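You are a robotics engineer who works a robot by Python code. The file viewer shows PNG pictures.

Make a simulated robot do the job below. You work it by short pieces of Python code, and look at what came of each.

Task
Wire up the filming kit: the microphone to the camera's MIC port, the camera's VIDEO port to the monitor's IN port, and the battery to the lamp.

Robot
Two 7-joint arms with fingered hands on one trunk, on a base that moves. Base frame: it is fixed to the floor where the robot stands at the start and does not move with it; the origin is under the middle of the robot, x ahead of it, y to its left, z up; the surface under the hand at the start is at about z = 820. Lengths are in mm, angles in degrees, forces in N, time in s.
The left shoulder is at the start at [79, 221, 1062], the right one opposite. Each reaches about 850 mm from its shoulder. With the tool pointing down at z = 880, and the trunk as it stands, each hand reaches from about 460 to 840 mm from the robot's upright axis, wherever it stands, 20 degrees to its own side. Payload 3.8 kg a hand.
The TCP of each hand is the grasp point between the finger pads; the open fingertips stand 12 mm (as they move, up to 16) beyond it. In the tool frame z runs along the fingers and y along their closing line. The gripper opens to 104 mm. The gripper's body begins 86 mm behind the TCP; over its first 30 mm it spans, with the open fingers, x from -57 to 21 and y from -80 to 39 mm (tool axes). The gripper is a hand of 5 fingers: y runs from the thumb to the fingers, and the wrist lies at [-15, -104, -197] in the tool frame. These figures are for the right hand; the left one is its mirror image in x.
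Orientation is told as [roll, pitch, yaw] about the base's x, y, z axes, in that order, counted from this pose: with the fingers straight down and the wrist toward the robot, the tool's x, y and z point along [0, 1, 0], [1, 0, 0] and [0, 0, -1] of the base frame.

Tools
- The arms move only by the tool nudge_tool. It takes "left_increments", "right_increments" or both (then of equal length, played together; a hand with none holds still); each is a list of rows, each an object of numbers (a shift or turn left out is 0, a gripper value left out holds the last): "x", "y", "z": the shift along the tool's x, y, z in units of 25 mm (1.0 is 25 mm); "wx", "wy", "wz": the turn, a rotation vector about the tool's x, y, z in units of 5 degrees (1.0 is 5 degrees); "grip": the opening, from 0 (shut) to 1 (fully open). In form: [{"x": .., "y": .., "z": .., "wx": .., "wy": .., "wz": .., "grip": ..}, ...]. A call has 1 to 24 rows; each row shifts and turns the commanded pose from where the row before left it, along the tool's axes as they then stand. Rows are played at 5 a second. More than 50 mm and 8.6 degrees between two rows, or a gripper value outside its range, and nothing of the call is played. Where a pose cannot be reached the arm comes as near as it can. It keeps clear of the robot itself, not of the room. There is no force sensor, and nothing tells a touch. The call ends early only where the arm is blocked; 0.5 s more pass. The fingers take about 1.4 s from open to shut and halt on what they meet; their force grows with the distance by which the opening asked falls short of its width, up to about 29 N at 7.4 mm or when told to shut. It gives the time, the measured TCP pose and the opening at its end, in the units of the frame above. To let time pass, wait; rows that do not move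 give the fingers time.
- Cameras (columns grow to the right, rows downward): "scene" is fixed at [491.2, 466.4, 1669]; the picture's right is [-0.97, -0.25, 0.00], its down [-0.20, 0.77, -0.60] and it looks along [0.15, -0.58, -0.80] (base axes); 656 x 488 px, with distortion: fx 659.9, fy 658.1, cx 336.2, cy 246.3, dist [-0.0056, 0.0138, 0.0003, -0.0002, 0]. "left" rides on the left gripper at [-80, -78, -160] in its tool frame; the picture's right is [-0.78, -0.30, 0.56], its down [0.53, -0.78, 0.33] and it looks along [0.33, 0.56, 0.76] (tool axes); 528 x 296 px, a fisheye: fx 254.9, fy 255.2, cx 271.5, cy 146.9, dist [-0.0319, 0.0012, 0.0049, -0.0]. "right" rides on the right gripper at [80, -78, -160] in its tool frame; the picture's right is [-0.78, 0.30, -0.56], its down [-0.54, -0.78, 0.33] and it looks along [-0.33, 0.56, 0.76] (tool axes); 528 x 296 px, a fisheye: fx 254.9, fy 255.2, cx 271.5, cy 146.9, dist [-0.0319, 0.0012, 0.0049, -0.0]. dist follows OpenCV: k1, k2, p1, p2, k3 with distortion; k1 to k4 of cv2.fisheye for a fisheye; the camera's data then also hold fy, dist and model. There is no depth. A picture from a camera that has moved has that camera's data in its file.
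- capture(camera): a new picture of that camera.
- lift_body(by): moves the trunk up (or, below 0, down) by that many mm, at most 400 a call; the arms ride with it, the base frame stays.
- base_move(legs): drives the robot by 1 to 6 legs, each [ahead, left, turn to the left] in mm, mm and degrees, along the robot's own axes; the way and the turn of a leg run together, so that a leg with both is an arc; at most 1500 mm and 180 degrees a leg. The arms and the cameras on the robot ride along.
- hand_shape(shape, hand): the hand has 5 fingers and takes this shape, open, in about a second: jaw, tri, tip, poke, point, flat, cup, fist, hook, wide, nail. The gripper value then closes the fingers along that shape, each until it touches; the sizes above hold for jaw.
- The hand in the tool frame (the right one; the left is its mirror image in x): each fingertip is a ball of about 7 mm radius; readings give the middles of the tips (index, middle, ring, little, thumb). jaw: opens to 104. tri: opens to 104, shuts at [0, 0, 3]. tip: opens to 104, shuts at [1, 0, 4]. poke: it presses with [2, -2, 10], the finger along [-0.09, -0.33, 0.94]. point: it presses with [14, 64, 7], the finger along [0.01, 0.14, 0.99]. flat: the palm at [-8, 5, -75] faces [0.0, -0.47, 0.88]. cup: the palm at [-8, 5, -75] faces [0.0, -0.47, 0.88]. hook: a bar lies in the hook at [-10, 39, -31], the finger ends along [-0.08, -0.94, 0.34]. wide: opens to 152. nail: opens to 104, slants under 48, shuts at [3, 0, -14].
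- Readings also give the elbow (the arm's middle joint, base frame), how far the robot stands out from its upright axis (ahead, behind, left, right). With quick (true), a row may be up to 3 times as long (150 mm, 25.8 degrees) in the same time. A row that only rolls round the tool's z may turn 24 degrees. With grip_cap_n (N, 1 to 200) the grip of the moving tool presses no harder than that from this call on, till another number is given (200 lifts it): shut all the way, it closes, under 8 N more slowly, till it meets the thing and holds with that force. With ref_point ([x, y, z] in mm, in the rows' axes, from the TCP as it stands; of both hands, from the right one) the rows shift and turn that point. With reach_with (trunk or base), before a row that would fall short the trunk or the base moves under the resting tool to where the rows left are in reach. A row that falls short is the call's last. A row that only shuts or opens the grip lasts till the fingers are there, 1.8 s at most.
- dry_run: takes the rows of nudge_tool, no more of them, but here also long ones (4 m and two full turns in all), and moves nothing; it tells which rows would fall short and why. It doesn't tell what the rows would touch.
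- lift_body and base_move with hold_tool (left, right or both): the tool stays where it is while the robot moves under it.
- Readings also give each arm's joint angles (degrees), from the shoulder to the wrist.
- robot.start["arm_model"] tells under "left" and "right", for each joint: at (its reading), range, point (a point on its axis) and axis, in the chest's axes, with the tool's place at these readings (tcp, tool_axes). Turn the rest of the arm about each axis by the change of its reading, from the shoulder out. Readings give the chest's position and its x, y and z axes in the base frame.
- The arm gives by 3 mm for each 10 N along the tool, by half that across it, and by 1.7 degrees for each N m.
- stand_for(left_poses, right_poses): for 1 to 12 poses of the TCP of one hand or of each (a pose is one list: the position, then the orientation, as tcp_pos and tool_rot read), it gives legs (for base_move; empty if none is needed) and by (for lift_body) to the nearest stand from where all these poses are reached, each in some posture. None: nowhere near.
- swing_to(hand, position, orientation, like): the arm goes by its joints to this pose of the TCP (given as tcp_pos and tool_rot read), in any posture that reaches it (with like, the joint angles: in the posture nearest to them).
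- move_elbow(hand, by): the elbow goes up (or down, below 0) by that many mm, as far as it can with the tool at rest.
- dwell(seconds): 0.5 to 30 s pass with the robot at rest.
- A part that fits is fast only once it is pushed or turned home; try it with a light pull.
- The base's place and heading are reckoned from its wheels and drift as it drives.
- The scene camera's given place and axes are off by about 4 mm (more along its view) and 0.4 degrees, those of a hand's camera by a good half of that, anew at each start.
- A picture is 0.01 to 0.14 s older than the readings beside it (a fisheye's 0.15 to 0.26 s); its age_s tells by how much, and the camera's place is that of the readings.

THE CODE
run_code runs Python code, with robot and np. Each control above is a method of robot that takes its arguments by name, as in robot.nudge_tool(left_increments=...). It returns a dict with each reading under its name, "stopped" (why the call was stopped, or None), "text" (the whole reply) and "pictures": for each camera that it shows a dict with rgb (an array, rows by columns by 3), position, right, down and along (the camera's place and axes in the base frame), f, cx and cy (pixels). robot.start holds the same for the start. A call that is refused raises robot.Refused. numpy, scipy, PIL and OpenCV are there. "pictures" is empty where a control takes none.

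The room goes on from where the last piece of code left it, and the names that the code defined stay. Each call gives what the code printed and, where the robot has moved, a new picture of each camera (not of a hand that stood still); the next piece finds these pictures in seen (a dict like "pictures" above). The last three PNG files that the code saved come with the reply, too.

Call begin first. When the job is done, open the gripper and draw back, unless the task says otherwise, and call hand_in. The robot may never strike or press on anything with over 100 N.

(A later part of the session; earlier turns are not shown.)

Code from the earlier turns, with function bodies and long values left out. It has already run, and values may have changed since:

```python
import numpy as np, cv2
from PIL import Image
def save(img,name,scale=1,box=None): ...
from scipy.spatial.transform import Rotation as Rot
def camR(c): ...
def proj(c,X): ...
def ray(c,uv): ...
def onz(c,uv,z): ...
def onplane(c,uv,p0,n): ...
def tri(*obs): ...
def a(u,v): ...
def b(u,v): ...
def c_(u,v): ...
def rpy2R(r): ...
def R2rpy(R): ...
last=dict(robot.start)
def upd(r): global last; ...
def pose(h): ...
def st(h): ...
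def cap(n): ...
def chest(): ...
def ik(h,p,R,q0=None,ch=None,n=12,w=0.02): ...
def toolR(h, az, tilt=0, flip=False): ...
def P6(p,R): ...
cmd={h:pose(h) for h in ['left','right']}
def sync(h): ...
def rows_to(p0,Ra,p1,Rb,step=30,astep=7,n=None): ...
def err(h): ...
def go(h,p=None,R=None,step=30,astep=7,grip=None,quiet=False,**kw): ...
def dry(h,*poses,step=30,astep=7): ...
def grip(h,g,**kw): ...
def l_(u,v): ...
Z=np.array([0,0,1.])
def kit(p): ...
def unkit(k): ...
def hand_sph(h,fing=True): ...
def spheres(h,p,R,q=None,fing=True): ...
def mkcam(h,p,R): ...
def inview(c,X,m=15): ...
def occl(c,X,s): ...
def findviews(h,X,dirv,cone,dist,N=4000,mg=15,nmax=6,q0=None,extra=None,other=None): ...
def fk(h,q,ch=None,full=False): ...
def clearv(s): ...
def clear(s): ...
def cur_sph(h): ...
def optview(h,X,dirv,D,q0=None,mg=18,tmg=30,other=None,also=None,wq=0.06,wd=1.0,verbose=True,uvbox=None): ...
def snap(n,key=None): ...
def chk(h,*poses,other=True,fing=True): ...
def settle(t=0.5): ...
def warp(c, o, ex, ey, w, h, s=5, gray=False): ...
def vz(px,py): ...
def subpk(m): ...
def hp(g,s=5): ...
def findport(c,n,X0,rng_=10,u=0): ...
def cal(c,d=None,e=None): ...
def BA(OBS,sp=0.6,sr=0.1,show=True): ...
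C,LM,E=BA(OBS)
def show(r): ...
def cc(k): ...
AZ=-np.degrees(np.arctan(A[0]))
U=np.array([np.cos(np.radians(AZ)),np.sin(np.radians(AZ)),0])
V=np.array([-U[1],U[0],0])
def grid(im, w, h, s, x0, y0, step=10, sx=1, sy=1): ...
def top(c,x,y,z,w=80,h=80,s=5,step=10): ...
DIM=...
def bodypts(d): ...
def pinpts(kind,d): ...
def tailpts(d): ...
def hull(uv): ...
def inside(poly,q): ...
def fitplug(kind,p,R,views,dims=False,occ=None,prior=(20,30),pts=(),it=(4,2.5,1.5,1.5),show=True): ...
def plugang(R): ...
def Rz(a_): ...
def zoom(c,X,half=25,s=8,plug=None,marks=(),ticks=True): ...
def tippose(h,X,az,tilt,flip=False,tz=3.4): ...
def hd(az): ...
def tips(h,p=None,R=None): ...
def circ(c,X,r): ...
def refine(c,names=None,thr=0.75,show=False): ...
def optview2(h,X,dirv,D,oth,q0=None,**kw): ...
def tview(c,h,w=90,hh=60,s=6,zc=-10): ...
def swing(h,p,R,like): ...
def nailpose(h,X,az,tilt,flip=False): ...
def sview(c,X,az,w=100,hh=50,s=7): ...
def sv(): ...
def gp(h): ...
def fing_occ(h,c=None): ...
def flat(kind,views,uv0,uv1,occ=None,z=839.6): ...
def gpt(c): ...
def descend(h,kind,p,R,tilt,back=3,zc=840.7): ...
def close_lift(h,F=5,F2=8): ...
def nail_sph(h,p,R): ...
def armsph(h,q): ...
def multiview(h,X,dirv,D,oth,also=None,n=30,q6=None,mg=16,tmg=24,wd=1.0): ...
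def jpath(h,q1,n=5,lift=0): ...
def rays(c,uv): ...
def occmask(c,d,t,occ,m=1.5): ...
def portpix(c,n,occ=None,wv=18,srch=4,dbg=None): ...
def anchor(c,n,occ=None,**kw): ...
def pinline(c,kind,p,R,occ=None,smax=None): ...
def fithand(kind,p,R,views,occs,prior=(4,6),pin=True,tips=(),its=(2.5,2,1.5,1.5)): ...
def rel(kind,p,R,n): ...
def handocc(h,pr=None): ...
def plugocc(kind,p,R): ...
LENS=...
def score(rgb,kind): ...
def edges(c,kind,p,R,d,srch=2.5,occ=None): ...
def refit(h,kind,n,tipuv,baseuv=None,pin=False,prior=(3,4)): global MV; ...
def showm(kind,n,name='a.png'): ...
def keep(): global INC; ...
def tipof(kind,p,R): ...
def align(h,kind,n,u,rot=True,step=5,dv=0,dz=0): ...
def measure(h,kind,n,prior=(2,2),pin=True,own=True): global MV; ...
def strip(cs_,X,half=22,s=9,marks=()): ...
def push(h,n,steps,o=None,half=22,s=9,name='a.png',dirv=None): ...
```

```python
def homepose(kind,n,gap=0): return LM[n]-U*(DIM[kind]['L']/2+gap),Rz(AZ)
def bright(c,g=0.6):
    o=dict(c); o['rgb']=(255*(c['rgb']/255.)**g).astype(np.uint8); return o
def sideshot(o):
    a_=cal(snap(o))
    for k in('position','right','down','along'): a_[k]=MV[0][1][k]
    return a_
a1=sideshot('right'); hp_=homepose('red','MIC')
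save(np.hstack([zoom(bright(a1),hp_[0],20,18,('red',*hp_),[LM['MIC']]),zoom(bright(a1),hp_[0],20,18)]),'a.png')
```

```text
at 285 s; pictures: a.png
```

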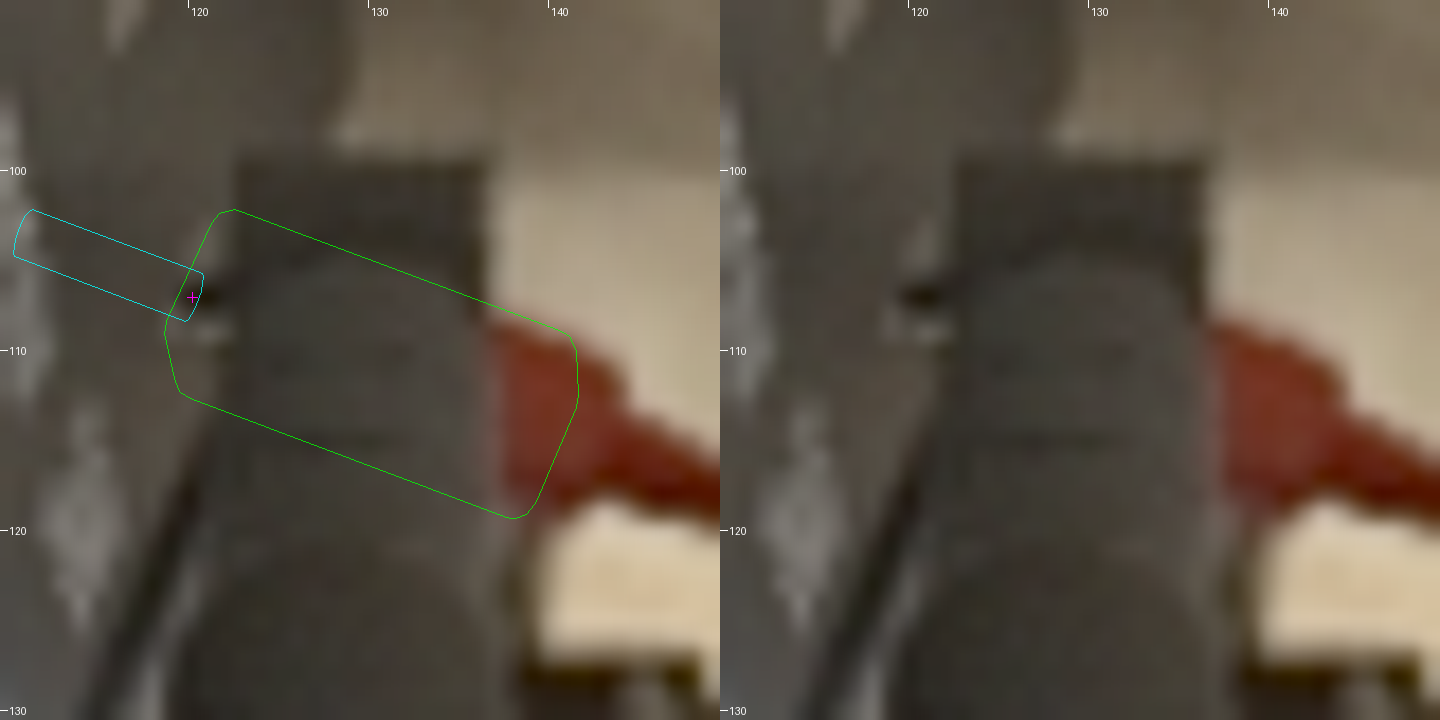

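```python
def push2(h,kind,n,steps,half=20,s=9):
    o='right' if h=='left' else 'left'; A=[];B=[]; hp_=homepose(kind,n)
    for d in steps:
        if not go(h,cmd[h][0]+d*U,step=2,quiet=True): break
        settle(); e=err(h); print('step',d,'err u,v,z',np.round([e[0]@U,e[0]@V,e[0][2]],1),'rot',e[1],'gap',last[h+'_finger_gap'],last[h+'_fingertips'][0],last[h+'_fingertips'][4])
        a_=sideshot(o); A.append(zoom(bright(a_),hp_[0],half,s,(kind,*hp_))); b_=bright(cal(snap(h))); B.append(np.array(Image.fromarray(b_['rgb']).crop((235 if h=='left' else 228,145,315 if h=='left' else 308,225)).resize((2*half*s,2*half*s),Image.BICUBIC)))
    save(np.vstack([np.hstack(A),np.hstack(B)]),'a.png')
grip('left',0.0,grip_cap_n=22)
push2('left','red','MIC',[0,1.5,1.5,1.5])
```

```text
left gap 5.8 [[-3.1, 9.5, -13.1], [7.4, -2.0, -58.8], [25.0, -3.9, -65.3], [35.7, -6.1, -70.4], [-2.8, -12.6, -14.3]]
step 0 err u,v,z [-2.5 -0.5  0.7] rot [-0.3  0.2  0.1] gap 5.9 [-3.1, 9.5, -13.1] [-2.8, -12.6, -14.3]
step 1.5 err u,v,z [-4.   0.7  0.6] rot [-0.2  0.2  0.1] gap 5.9 [-3.1, 9.5, -13.1] [-2.3, -13.0, -14.5]
step 1.5 err u,v,z [-2.1  0.9  2.3] rot [-0.3  0.1  0.1] gap 5.4 [-3.6, 8.8, -12.3] [-1.1, -11.9, -16.3]
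step 1.5 err u,v,z [-3.9  1.   1.1] rot [-0.3  0.1  0.2] gap 5.4 [-3.6, 8.8, -12.3] [-1.1, -11.9, -16.3]
at 289 s; pictures: scene, left, a.png
```

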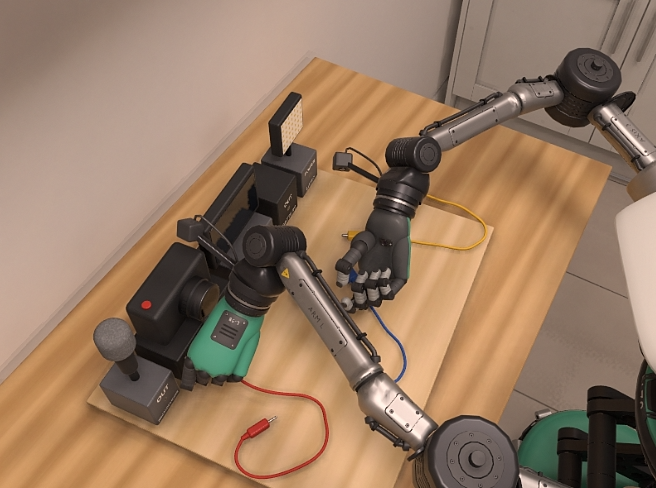

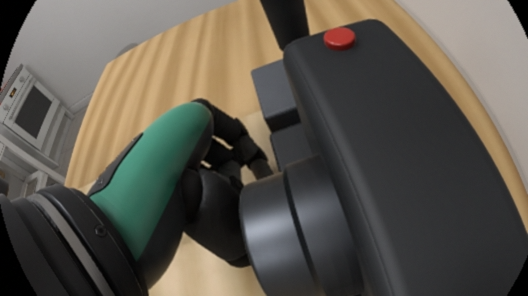

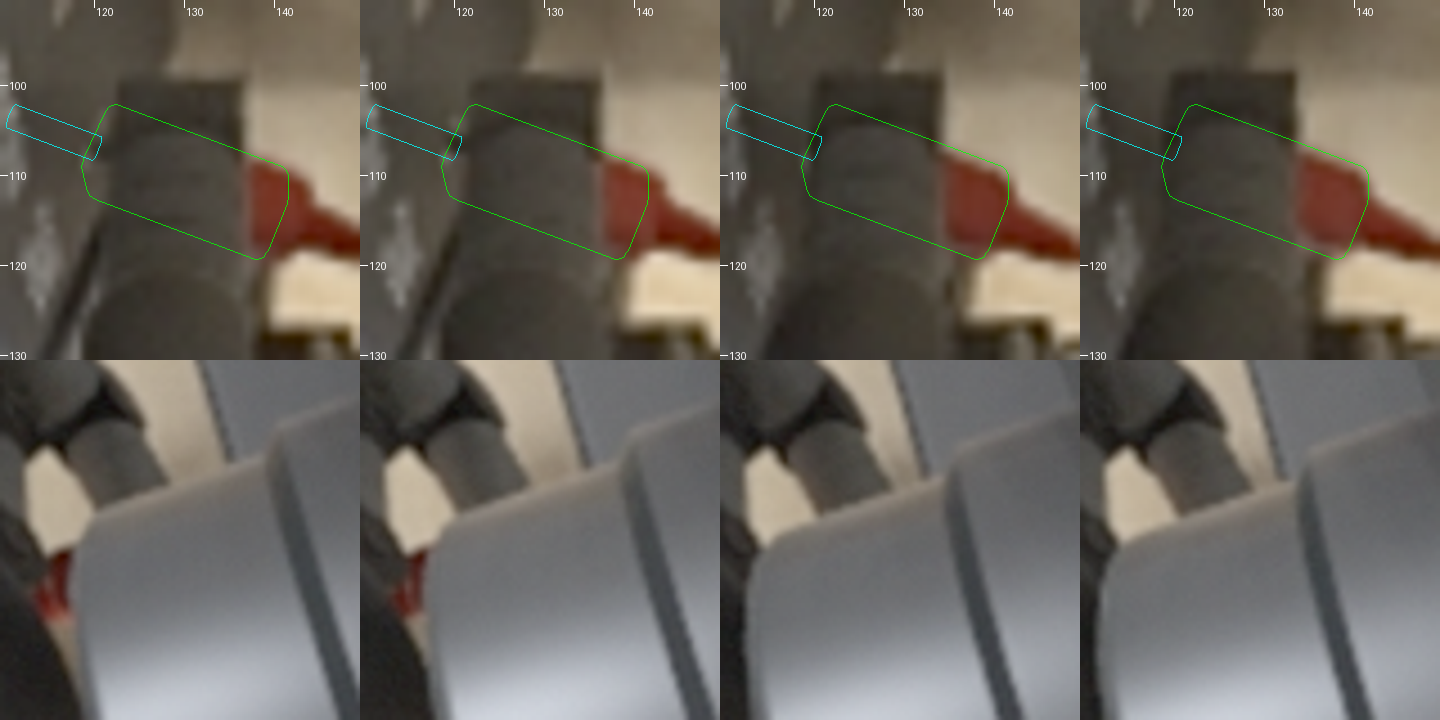

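```python
push2('left','red','MIC',[-2,-1.7]); im1=np.array(Image.open('a.png'))[:360]
grip('left',0.24); settle(); a1=sideshot('right')
go('left',cmd['left'][0]-8*U+18*Z,step=6); go('left',cmd['left'][0]-35*U+12*Z,step=12); settle(); a2=sideshot('right')
save(np.hstack([im1]+[zoom(bright(a_),hp_[0],20,9,('red',*hp_)) for a_ in (a1,a2)]),'a.png')
```

```text
step -2 err u,v,z [-2.4  0.8  1. ] rot [-0.3  0.1  0.1] gap 5.2 [-3.9, 8.0, -12.7] [-3.2, -12.3, -13.9]
step -1.7 err u,v,z [-0.6 -0.7  0.5] rot [-0.3  0.2 -0. ] gap 5.1 [-3.9, 8.0, -12.7] [-3.7, -11.8, -14.7]
left gap 25.4 [[-2.4, 20.5, -14.1], [8.1, -4.3, -48.0], [25.6, -6.0, -58.2], [36.3, -8.7, -64.4], [-2.7, -21.5, -15.4]]
left at [757.7 119.1 871.2] [-19.4   0.3  85.1] err [-2.3  0.1  1.6] [-0.3  0.2  0.1] gap 25.4 q [ 123.    6.  -83.   48.   49. -108.  124.]
left at [725.6 124.3 882.3] [-19.4   0.3  85.1] err [ 0.1 -0.3  0.7] [-0.3  0.2  0.1] gap 25.4 q [ 125.   13.  -85.   63.   55. -113.  130.]
at 296 s; pictures: scene, left, a.png
```

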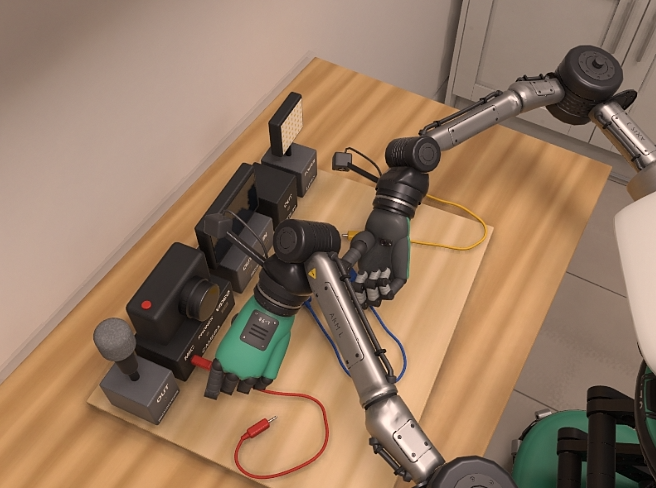

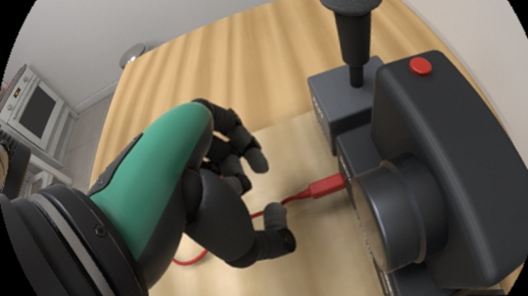

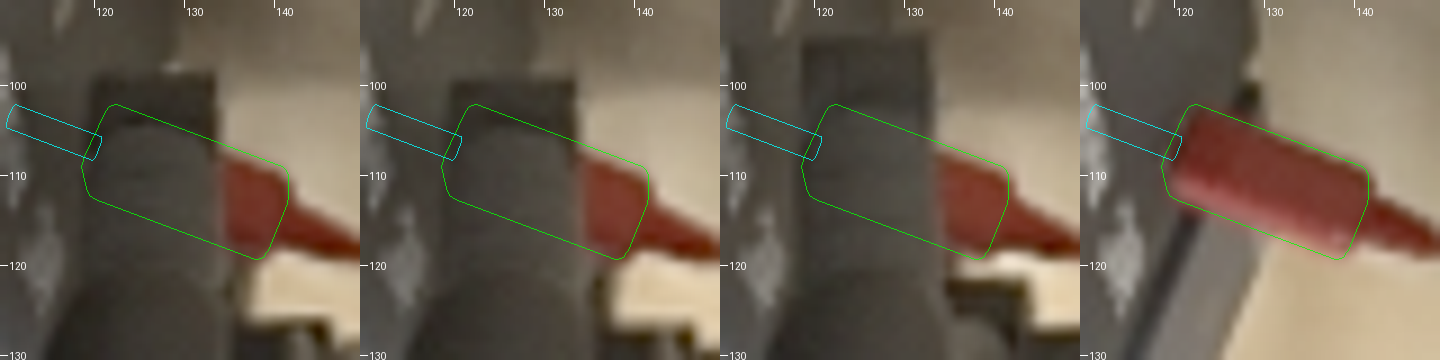

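```python
cs=cal(snap('scene'))
pB,RB=flat('red',[cs],(243,436),(276,417))
az=plugang(RB)[0]%360; TILT=23
g=nailpose('left',np.array([*(pB-3*hd(az))[:2],841.5]),az,TILT)
ins=nailpose('left',LM['mic']-17.5*U+4*Z,AZ,TILT)
W=[nailpose('left',(700,165,905),AZ-10,TILT),nailpose('left',(680,175,900),290,TILT),(g[0]+35*Z,g[1]),g,(g[0]+25*Z,g[1]),nailpose('left',(700,190,875),300,TILT),(ins[0]-45*U,ins[1]),ins]
res=chk('left',*W,fing=False); print(dry('left',*W))
save(zoom(cs,pB,60,7,('red',pB,RB)),'a.png')
```

```text
init [667.9 174.9 839.6] -133.0935172307441
red c [666.5 174.  839.6] az/el/roll [-130.3   -0.    -0.2] n [41] rms 0.25 
  seg table/dev/other [55. 60. 55.] ikerr 0.0 jmargin 6 q [ 129.   32.  -89.   87.   59. -104.  126.]
  seg table/dev/other [54. 72. 89.] ikerr 0.0 jmargin 17 q [125.  54. -83. 100.  71. -71.  77.]
  seg table/dev/other [ 30.  56. 143.] ikerr 0.0 jmargin 39 q [112.  46. -69.  72. 111. -76.  -7.]
  seg table/dev/other [ -5.  53. 155.] ikerr 0.0 jmargin 41 q [108.  47. -69.  74. 110. -73.  -9.]
  seg table/dev/other [  8.  53. 152.] ikerr 0.0 jmargin 40 q [110.  46. -68.  72. 110. -75.  -8.]
  seg table/dev/other [ 22.  57. 124.] ikerr 0.0 jmargin 39 q [117.  51. -77.  98.  61. -76.  85.]
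  seg table/dev/other [21. 50. 52.] ikerr 0.0 jmargin 10 q [ 123.   27.  -88.   77.   54. -105.  130.]
  seg table/dev/other [21.  5. 56.] ikerr 0.0 jmargin 14 q [124.  19. -91.  60.  54. -98. 125.]
every row is in reach
left fingertips at the last pose, as now bent (base frame): [[775.0, 200.0, 867.0], [749.0, 180.0, 893.0], [730.0, 180.0, 895.0], [717.0, 181.0, 896.0], [768.0, 159.0, 868.0]]
at 296 s; pictures: scene, a.png
```

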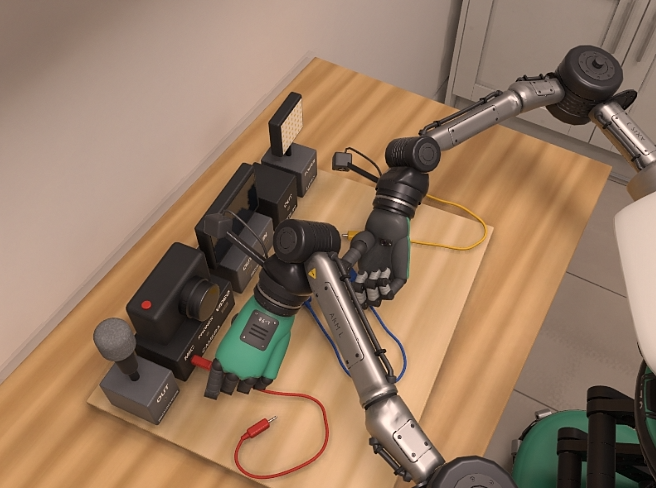

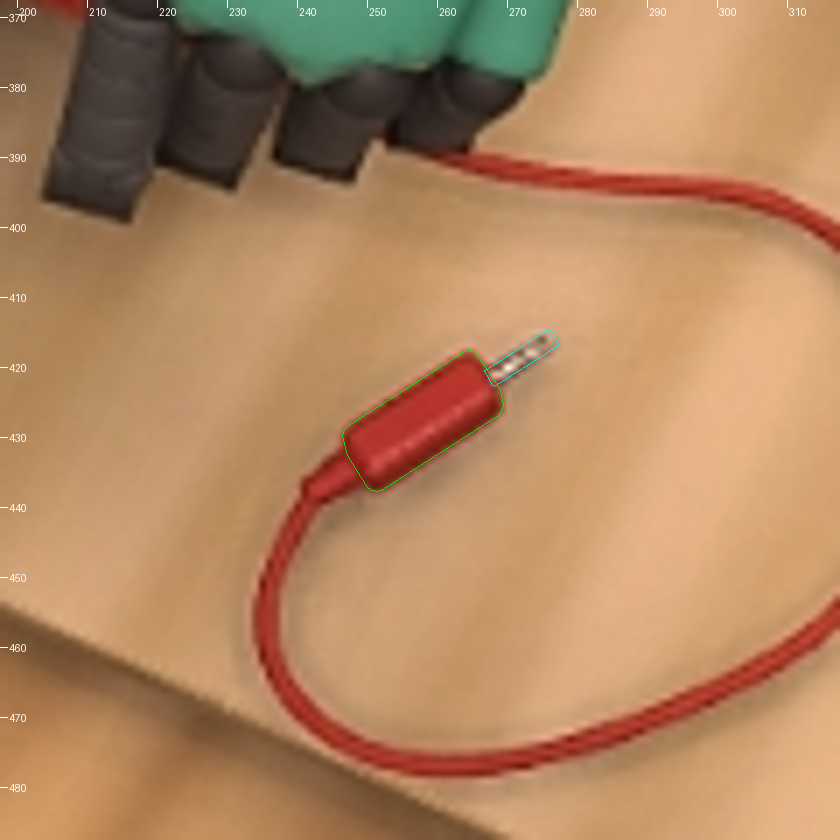

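```python
for w in W[:3]:
    if not go('left',*w,step=20): break
grip('left',0.22,grip_cap_n=5)
c0,c1,pB,RB=descend('left','red',pB,RB,TILT,zc=841.0)
save(np.hstack([zoom(c,gpt(c),40,8,('red',pB,RB)) for c in (c0,c1)]),'a.png')
```

```text
left at [702.  164.1 891.5] [-23.    0.   71.1] err [-0.7  0.1  1. ] [-0.   0.   0.3] gap 25.4 q [ 129.   32.  -87.   87.   58. -105.  126.]
left at [680.4 172.8 886.9] [-23.   -0.1  20. ] err [-0.6  0.5  1.4] [ 0.  -0.1 -0. ] gap 25.4 q [124.  54. -82. 101.  71. -72.  77.]
left at [665.9 176.  865.2] [-23.1  -0.2 -40.2] err [-0.7  1.9  3.2] [-0.2 -0.1  0.1] gap 25.4 q [114.  47. -70.  72. 112. -76.  -7.]
left gap 23.0 [[-2.1, 17.2, -13.8], [9.8, -3.7, -48.2], [25.3, -7.4, -54.8], [36.2, -8.2, -61.9], [-1.2, -19.1, -14.9]]
left at [666.5 174.  849.4] [-23.1   0.  -40.3] err [-0.1 -0.1  0.9] [-0.1  0.1 -0. ] gap 23.0 q [112.  47. -70.  73. 112. -74.  -8.]
left at [666.5 174.1 835.2] [-23.1   0.  -40.1] err [-0.1  0.   0.7] [-0.1  0.1  0.2] gap 23.0 q [111.  48. -72.  74. 112. -72.  -8.]
red c [665.6 173.9 839.7] az/el/roll [-130.2   -0.    -0.8] n [62] rms 0.32 
offset [-0.3 -0.1  0.7]
left at [664.8 174.1 831.2] [-23.1   0.  -40.1] err [-1.1  0.   1.4] [-0.1  0.1  0.1] gap 23.0 q [111.  48. -72.  75. 112. -72.  -8.]
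left at [665.4 174.8 827.4] [-23.1  -0.1 -40.1] err [-0.5  0.7  1.6] [-0.1 -0.   0.1] gap 23.0 q [110.  48. -72.  75. 112. -72.  -9.]
at 307 s; pictures: scene, left, a.png
```

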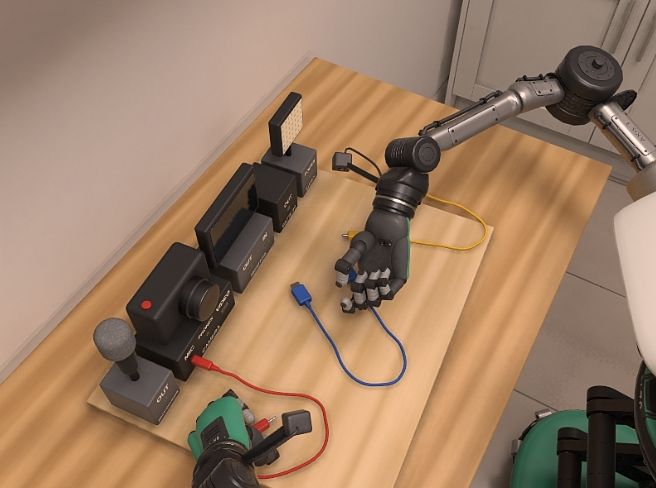

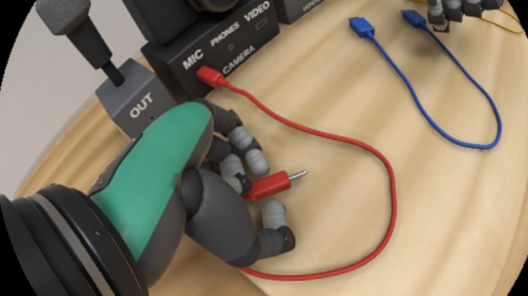

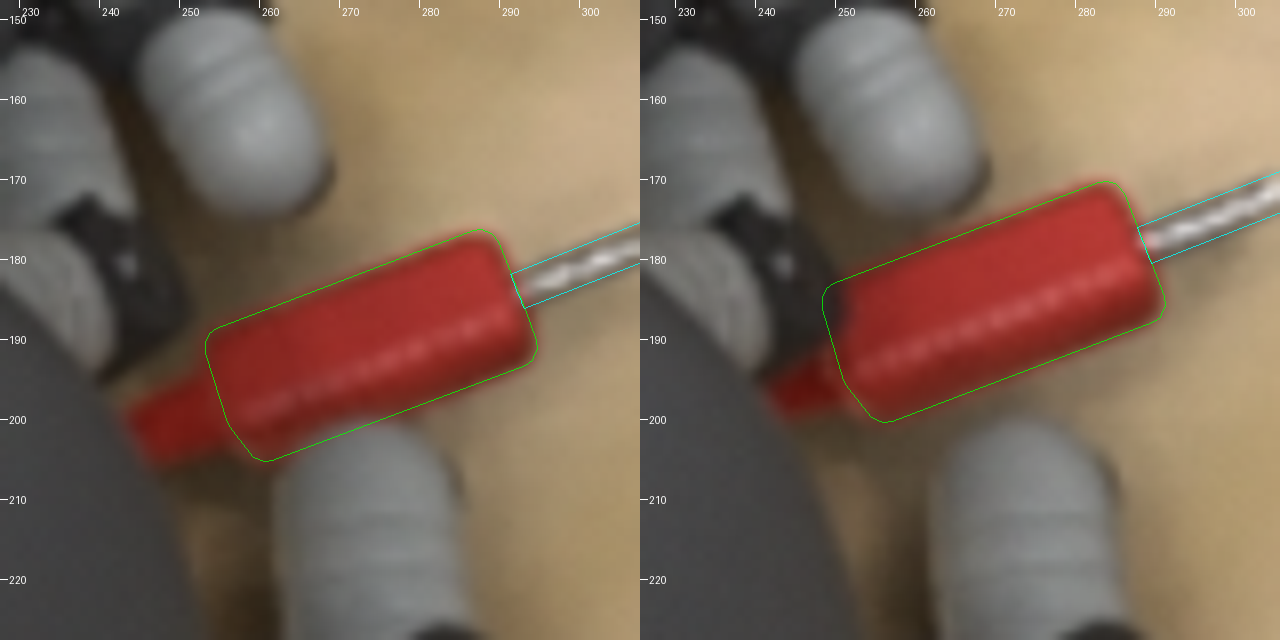

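```python
go('left',cmd['left'][0]-1*Z)
c1,c2=close_lift('left',5,12)
pc,Rc=c1['tp'],c1['tR']; INH=(Rc.T@(pB-pc),Rc.T@RB)
p1,R1,_=fitplug('red',pB,RB,[c1],occ=fing_occ('left',c1),prior=(np.array([3,3,.1]),np.array([2,.5,8])),it=(3,2.5,2,1.5))
INC=(camR(c1).T@(p1-c1['position']),camR(c1).T@R1)
def inc(c): return c['position']+camR(c)@INC[0],camR(c)@INC[1]
save(np.hstack([zoom(c,gpt(c),45,7,('red',*inc(c))) for c in (c1,c2)]),'a.png')
```

```text
left at [665.7 175.  827.5] [-22.9  -0.1 -40.1] err [-0.2  0.9  2.7] [ 0.  -0.1  0.1] gap 23.0 q [110.  48. -72.  75. 112. -72.  -9.]
left gap 11.8 [[-3.2, 11.0, -12.5], [9.3, -3.8, -48.0], [25.3, -7.4, -54.8], [36.2, -8.2, -61.9], [-2.4, -15.4, -15.1]]
left at [664.5 175.2 836.8] [-23.1   0.1 -40.1] err [-1.4  1.1  2. ] [-0.   0.1  0.1] gap 7.2 q [111.  48. -72.  74. 112. -73.  -8.]
left gap 6.8 [[-2.6, 8.8, -13.3], [7.8, -3.7, -55.8], [25.2, -5.7, -62.8], [35.7, -6.4, -69.2], [-2.4, -12.9, -15.2]]
red c [664.3 174.3 839.7] az/el/roll [-132.1    0.1   -5.7] n [42] rms 0.26
at 311 s; pictures: scene, left, a.png
```

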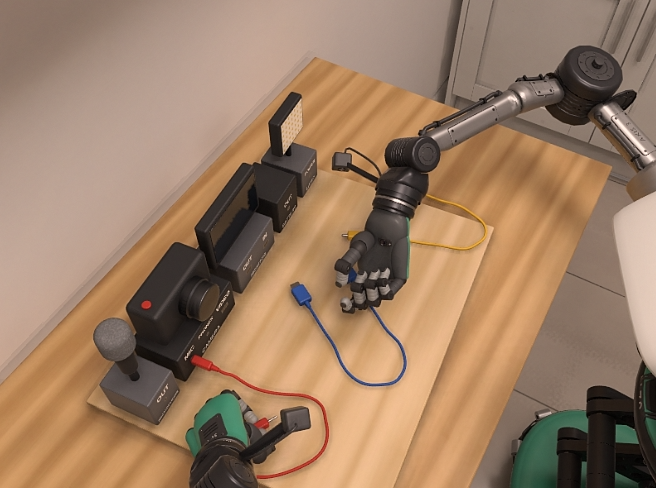

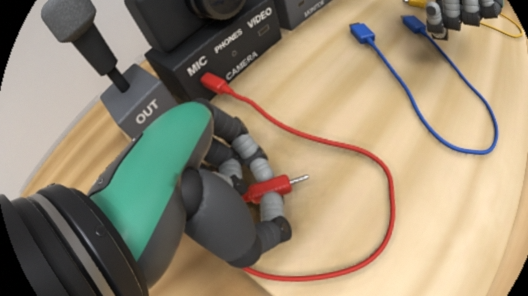

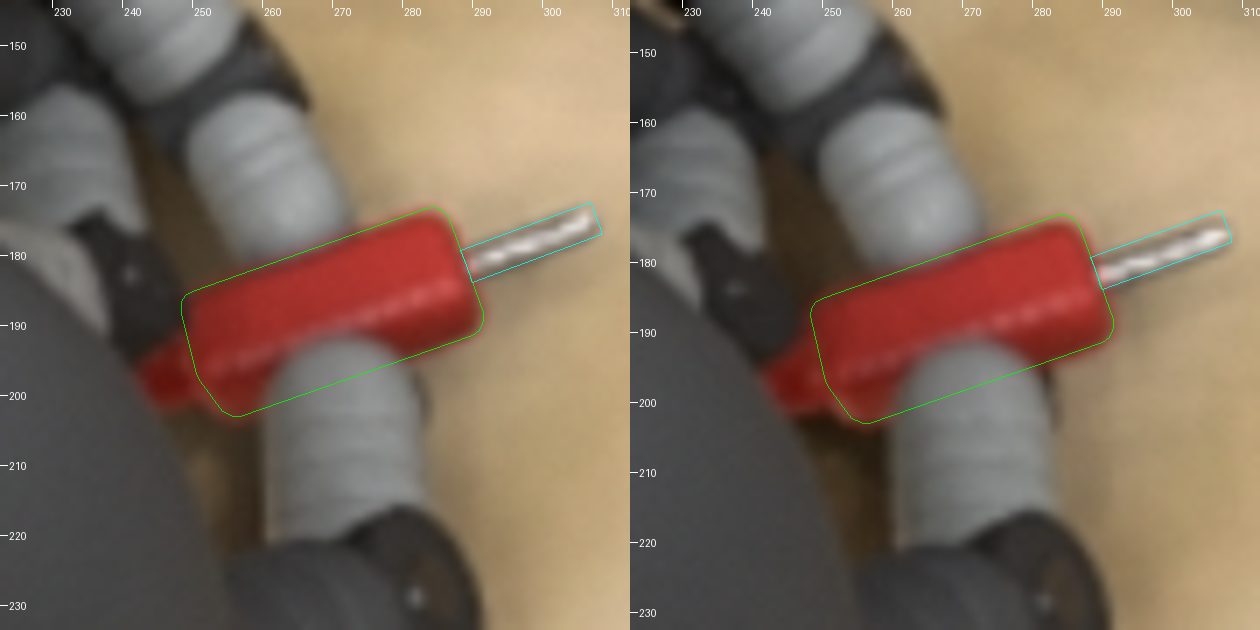

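```python
INH=(c1['tR'].T@(p1-c1['tp']),c1['tR'].T@R1)
def toolfor(kind,n,u,roll=0):
    Rp=Rz(AZ)@Rot.from_euler('x',roll,degrees=True).as_matrix(); pc=LM[n]+U*(u-DIM[kind]['L']/2-DIM[kind]['pl']); R=Rot.from_matrix(Rp@INH[1].T).as_matrix(); return pc-R@INH[0],R
W=[(cmd['left'][0]+22*Z,cmd['left'][1]),nailpose('left',(700,190,877),300,TILT),toolfor('red','mic',-28,-5)]
res=chk('left',*W,fing=False)
for w in W:
    if not go('left',*w,step=10,astep=4): break
grip('left',0.0,grip_cap_n=20)
W=[(cmd['right'][0]+45*V-8*Z,cmd['right'][1])]
res=chk('right',*W); print(dry('right',*W))
if all(min(m)>15 and e<2 for m,e in res): go('right',*W[0],step=12)
settle(); pp,RR,t=measure('left','red','mic',prior=(3,3),pin=False)
```

```text
seg table/dev/other [ 14.  54. 151.] ikerr 0.0 jmargin 40 q [113.  47. -71.  73. 112. -75.  -7.]
  seg table/dev/other [ 26.  58. 126.] ikerr 0.0 jmargin 39 q [119.  51. -79.  99.  62. -76.  86.]
  seg table/dev/other [19. 48. 48.] ikerr 0.0 jmargin 10 q [ 125.   26.  -91.   75.   55. -105.  132.]
left at [666.2 176.3 858.8] [-23.1   0.  -40.1] err [0.3 2.2 2. ] [-0.1  0.1  0.1] gap 6.7 q [113.  47. -71.  73. 112. -75.  -7.]
left at [702.  187.2 863.1] [-23.    0.5  30. ] err [ 0.5 -0.3  0.6] [-0.3  0.4 -0. ] gap 6.7 q [125.  52. -86.  98.  66. -74.  87.]
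left at [732.9 185.8 851.6] [-22.8  -0.8  83. ] err [-2.2  0.   1.5] [-0.1  0.   0.2] gap 6.4 q [ 125.   26.  -90.   76.   55. -106.  132.]
left gap 6.5 [[-2.5, 8.8, -14.1], [8.2, -1.9, -58.0], [25.4, -5.0, -65.0], [36.8, -5.7, -69.6], [-2.4, -12.9, -15.2]]
  seg table/dev/other [37. 73. 30.] ikerr 0.0 jmargin 21 q [131.  43. -97. 100. 138. -40. 151.]
every row is in reach
right fingertips at the last pose, as now bent (base frame): [[601.0, 49.0, 906.0], [587.0, 16.0, 928.0], [569.0, 11.0, 933.0], [557.0, 8.0, 936.0], [608.0, 41.0, 944.0]]
right at [604.5  59.4 929.1] [-116.9   76.5  138.1] err [-3.   0.6  3. ] [0.2 0.1 0.1] gap 25.5 q [133.  43. -99. 100. 140. -40. 150.]
  anchor left [-1.42, -3.66] 0.91
  anchor right [1.67, 1.09] 0.94
  fit n [49, 5] [0, 0] rms 0.8
  tip u,v,z [-30.48, -3.26, -1.58]  yaw/pitch/roll [-0.4, -0.3, -7.6]
  in-hand image shift of tip [0.04, 0.83]
at 322 s; pictures: scene, right, left, a.png
```

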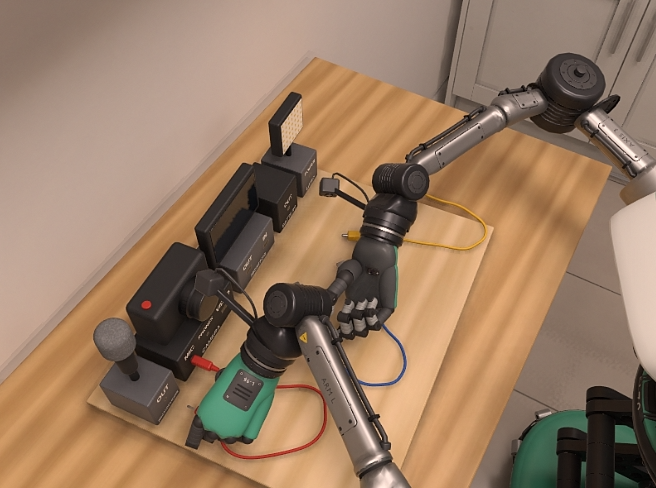

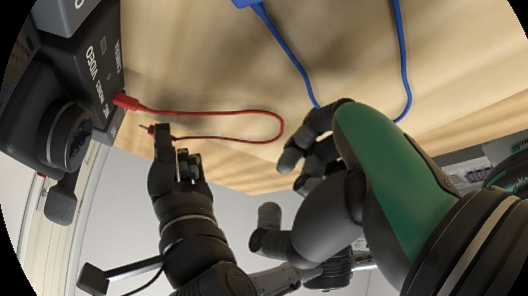

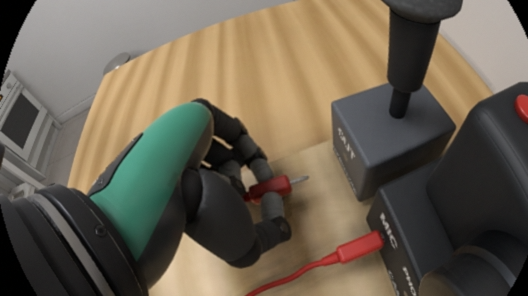

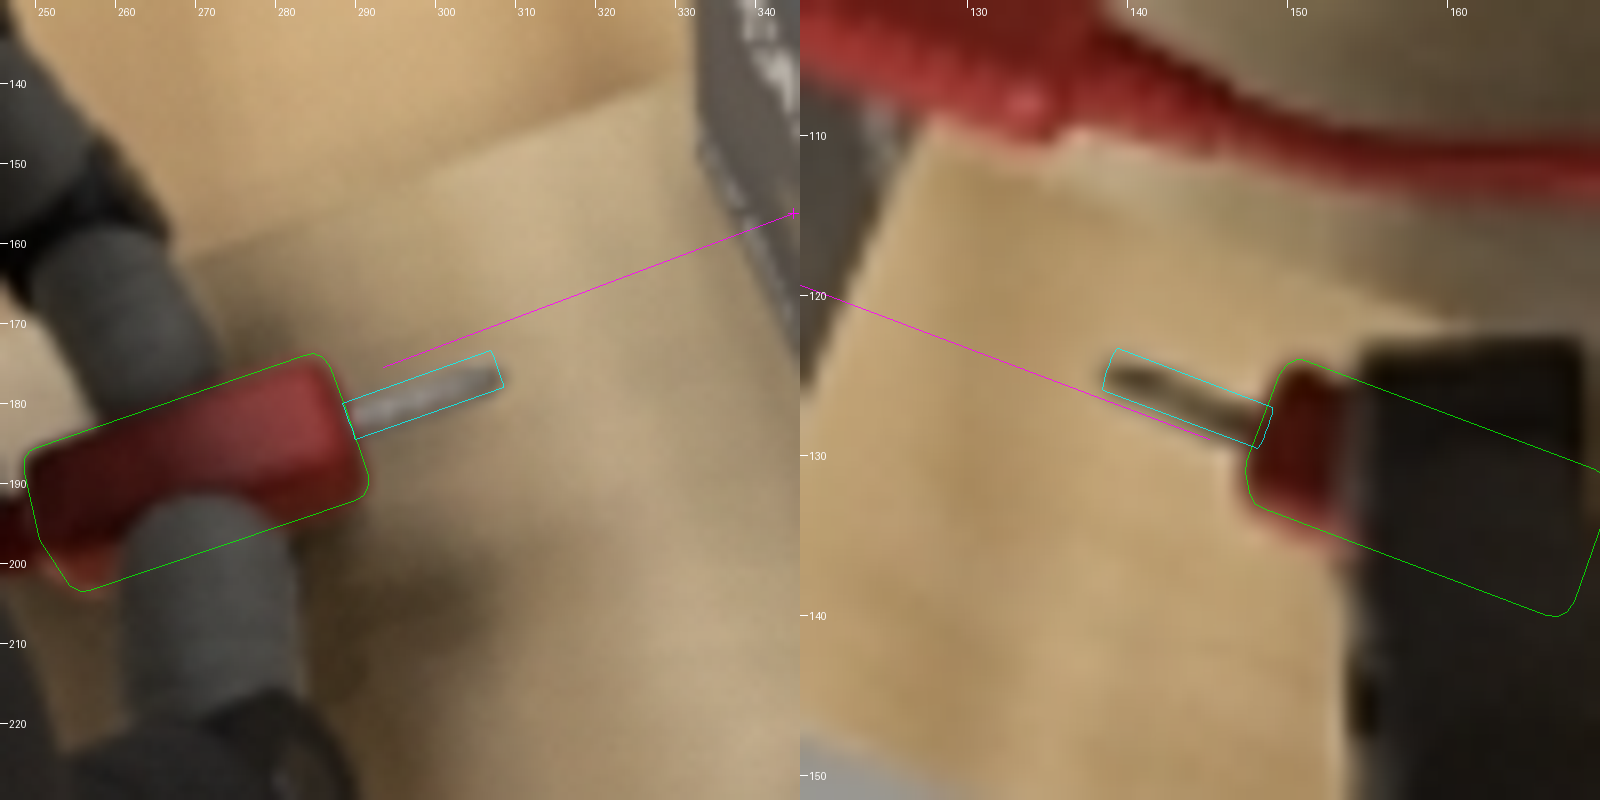

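```python
keep(); align('left','red','mic',-18); pp,RR,t=measure('left','red','mic',pin=False)
vs=MV[0]; lab=np.array([LM['mic']+V*a_+Z*b_ for a_,b_ in [(13.3,13),(13.3,23),(-13.3,23),(-13.3,13),(13.3,13)]])
save(np.hstack([zoom(bright(c,.8),LM['mic']+8*Z,25,14,None,[LM['mic'],lab]) for c in vs]),'b.png')
```

```text
left at [748.5 187.1 854.6] [-22.8  -0.9  83.3] err [0.5 0.3 3.1] [0.1 0.3 0.2] gap 6.5 q [ 125.   23.  -91.   70.   54. -104.  130.]
  anchor left [-1.18, -1.81] 0.83
  anchor right [1.6, 1.07] 0.92
  fit n [45, 1] [0, 0] rms 0.73
  tip u,v,z [-16.39, 1.18, -0.16]  yaw/pitch/roll [-0.1, 0.3, -6.4]
  in-hand image shift of tip [-0.11, 0.05]
at 324 s; pictures: scene, left, a.png, b.png
```

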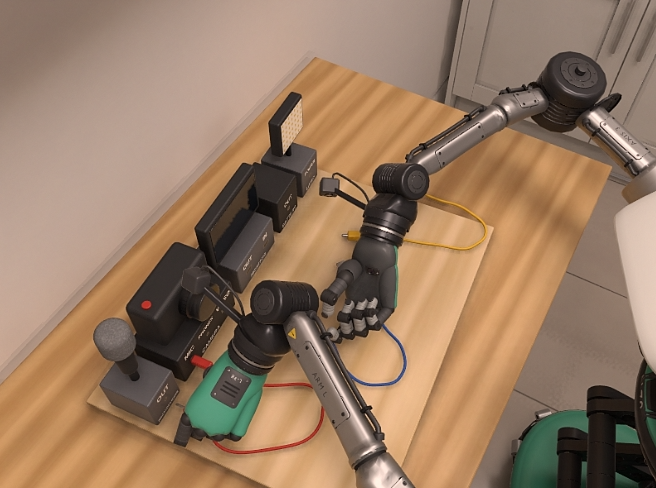

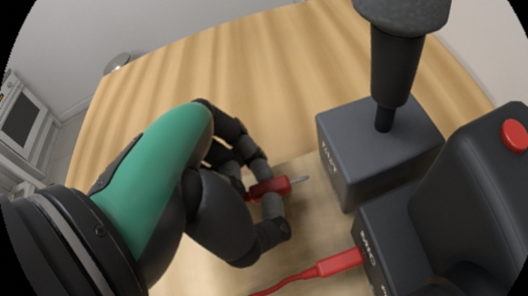

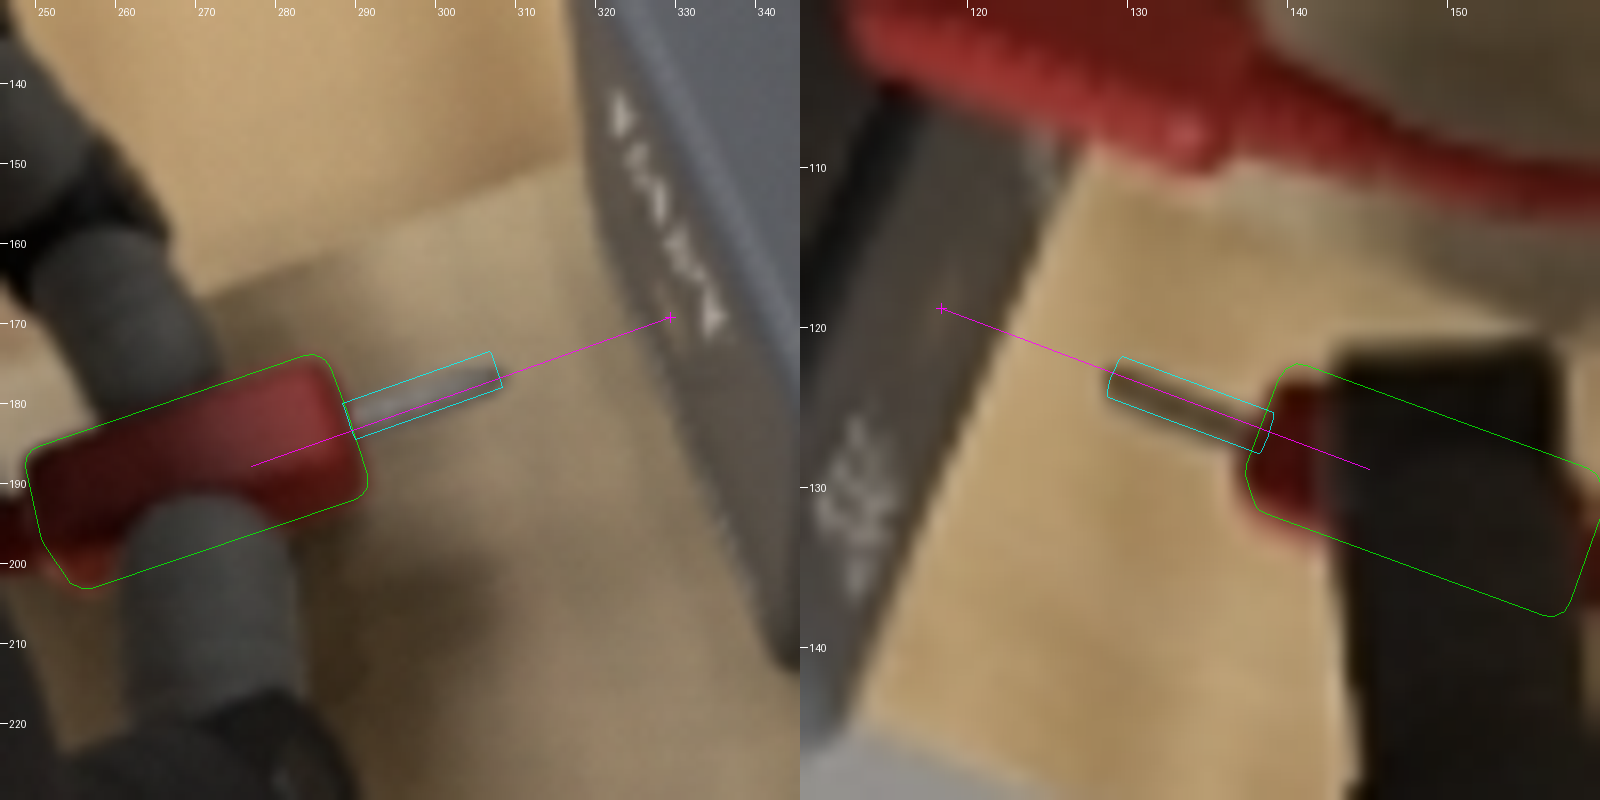

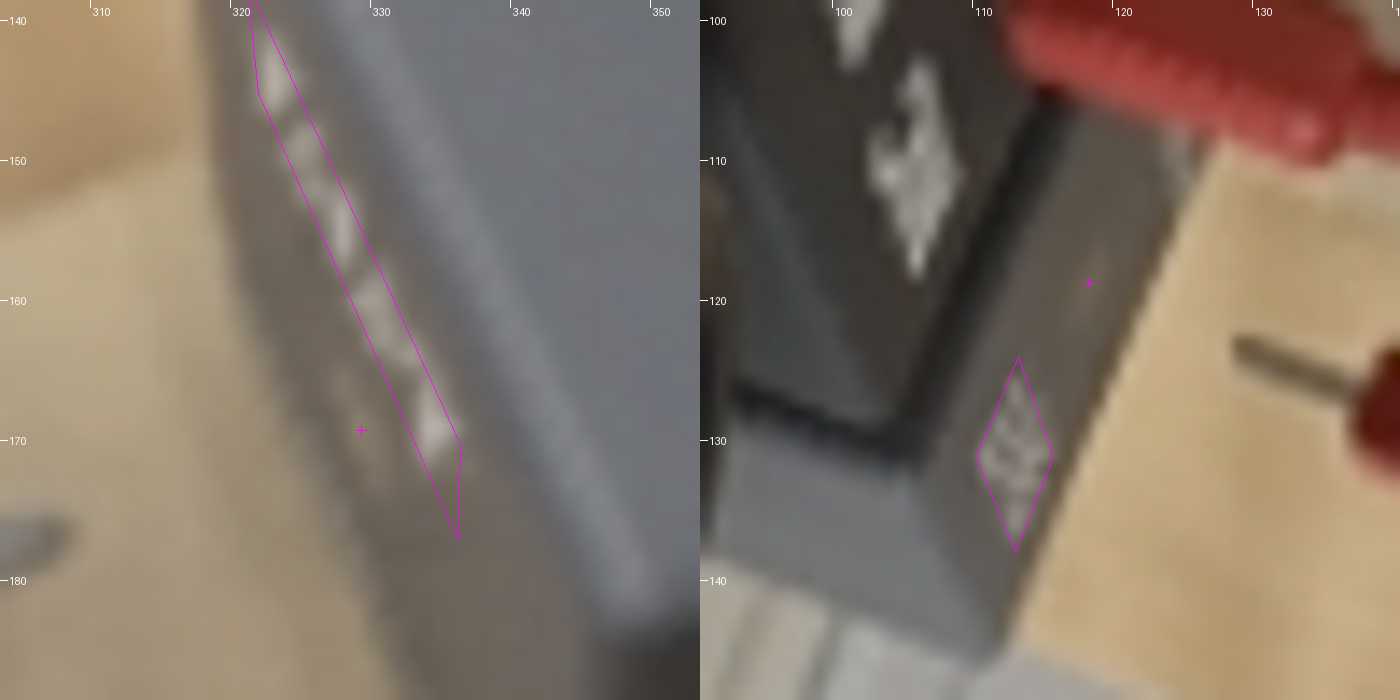

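```python
go('left',cmd['left'][0]+7*U-0.9*V-0.3*Z,step=3); settle(.6); pp,RR,t=measure('left','red','mic',pin=True)
```

```text
left at [753.7 185.9 851.7] [-22.8  -0.9  83.3] err [-1.1  1.1  0.5] [0.1 0.3 0.2] gap 6.5 q [ 124.   22.  -91.   67.   54. -103.  129.]
  anchor left [-0.2, -1.89] 0.73
  anchor right [1.62, 1.05] 0.91
  fit n [43, 2] [9, 9] rms 0.78
  tip u,v,z [-9.77, -0.75, 0.74]  yaw/pitch/roll [-1.7, 2.2, -6.9]
  in-hand image shift of tip [0.27, 0.37]
at 325 s; pictures: scene, left, a.png
```

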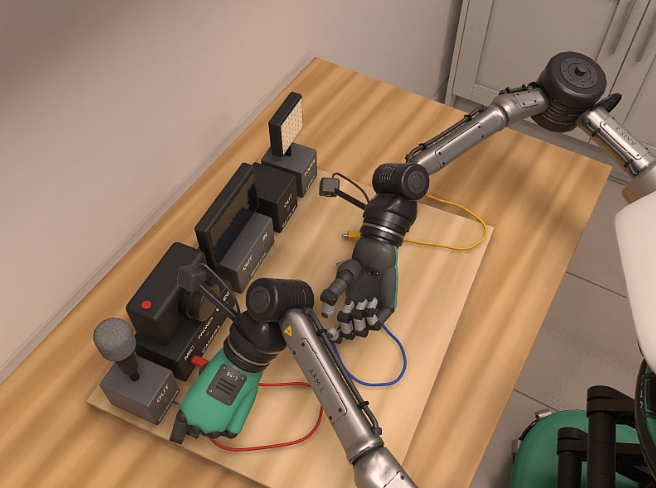

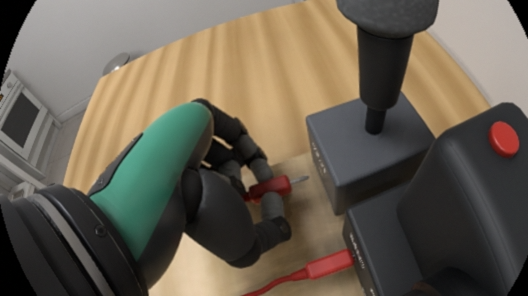

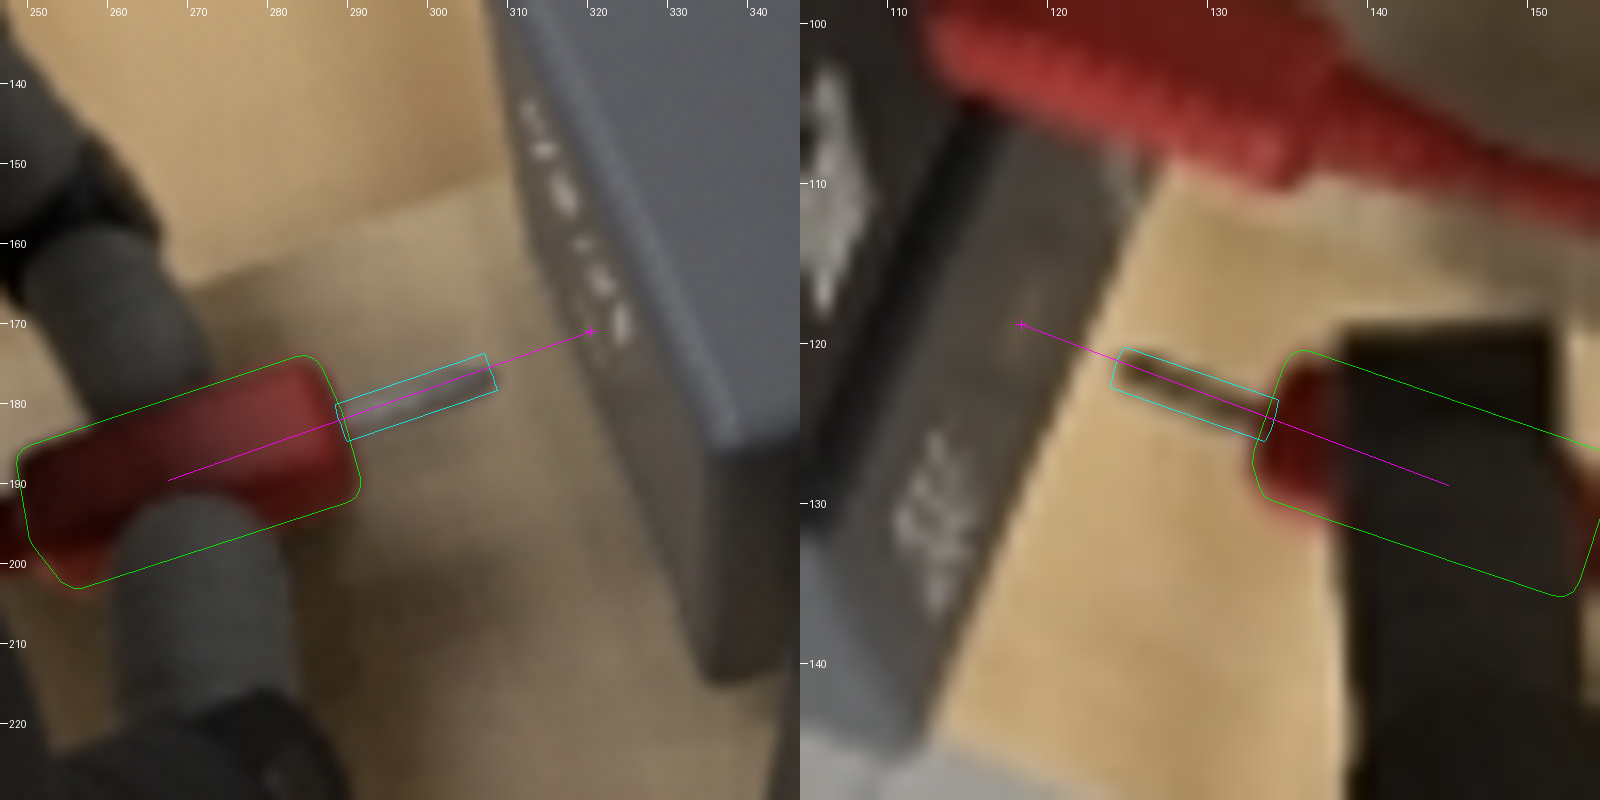

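```python
go('left',cmd['left'][0]+5*U+0.35*V-0.4*Z,step=2.5)
push('left','mic',[3,3,3,3])
```

```text
left at [760.2 185.  850.7] [-22.8  -0.9  83.3] err [ 0.4  0.6 -0.1] [0.1 0.3 0.2] gap 6.5 q [ 124.   21.  -91.   65.   54. -102.  128.]
step 3 err u,v,z [ 0.5  0.  -0.1] rot [0.1 0.3 0.2] gap 6.5
step 3 err u,v,z [ 0.5 -0.3  1.6] rot [0.1 0.3 0.2] gap 6.6
step 3 err u,v,z [-2.4  0.4  0.9] rot [-0.1  0.3  0.2] gap 5.8
step 3 err u,v,z [-1.3  0.6  0.9] rot [-0.1  0.3  0.3] gap 5.7
at 331 s; pictures: scene, left, a.png
```

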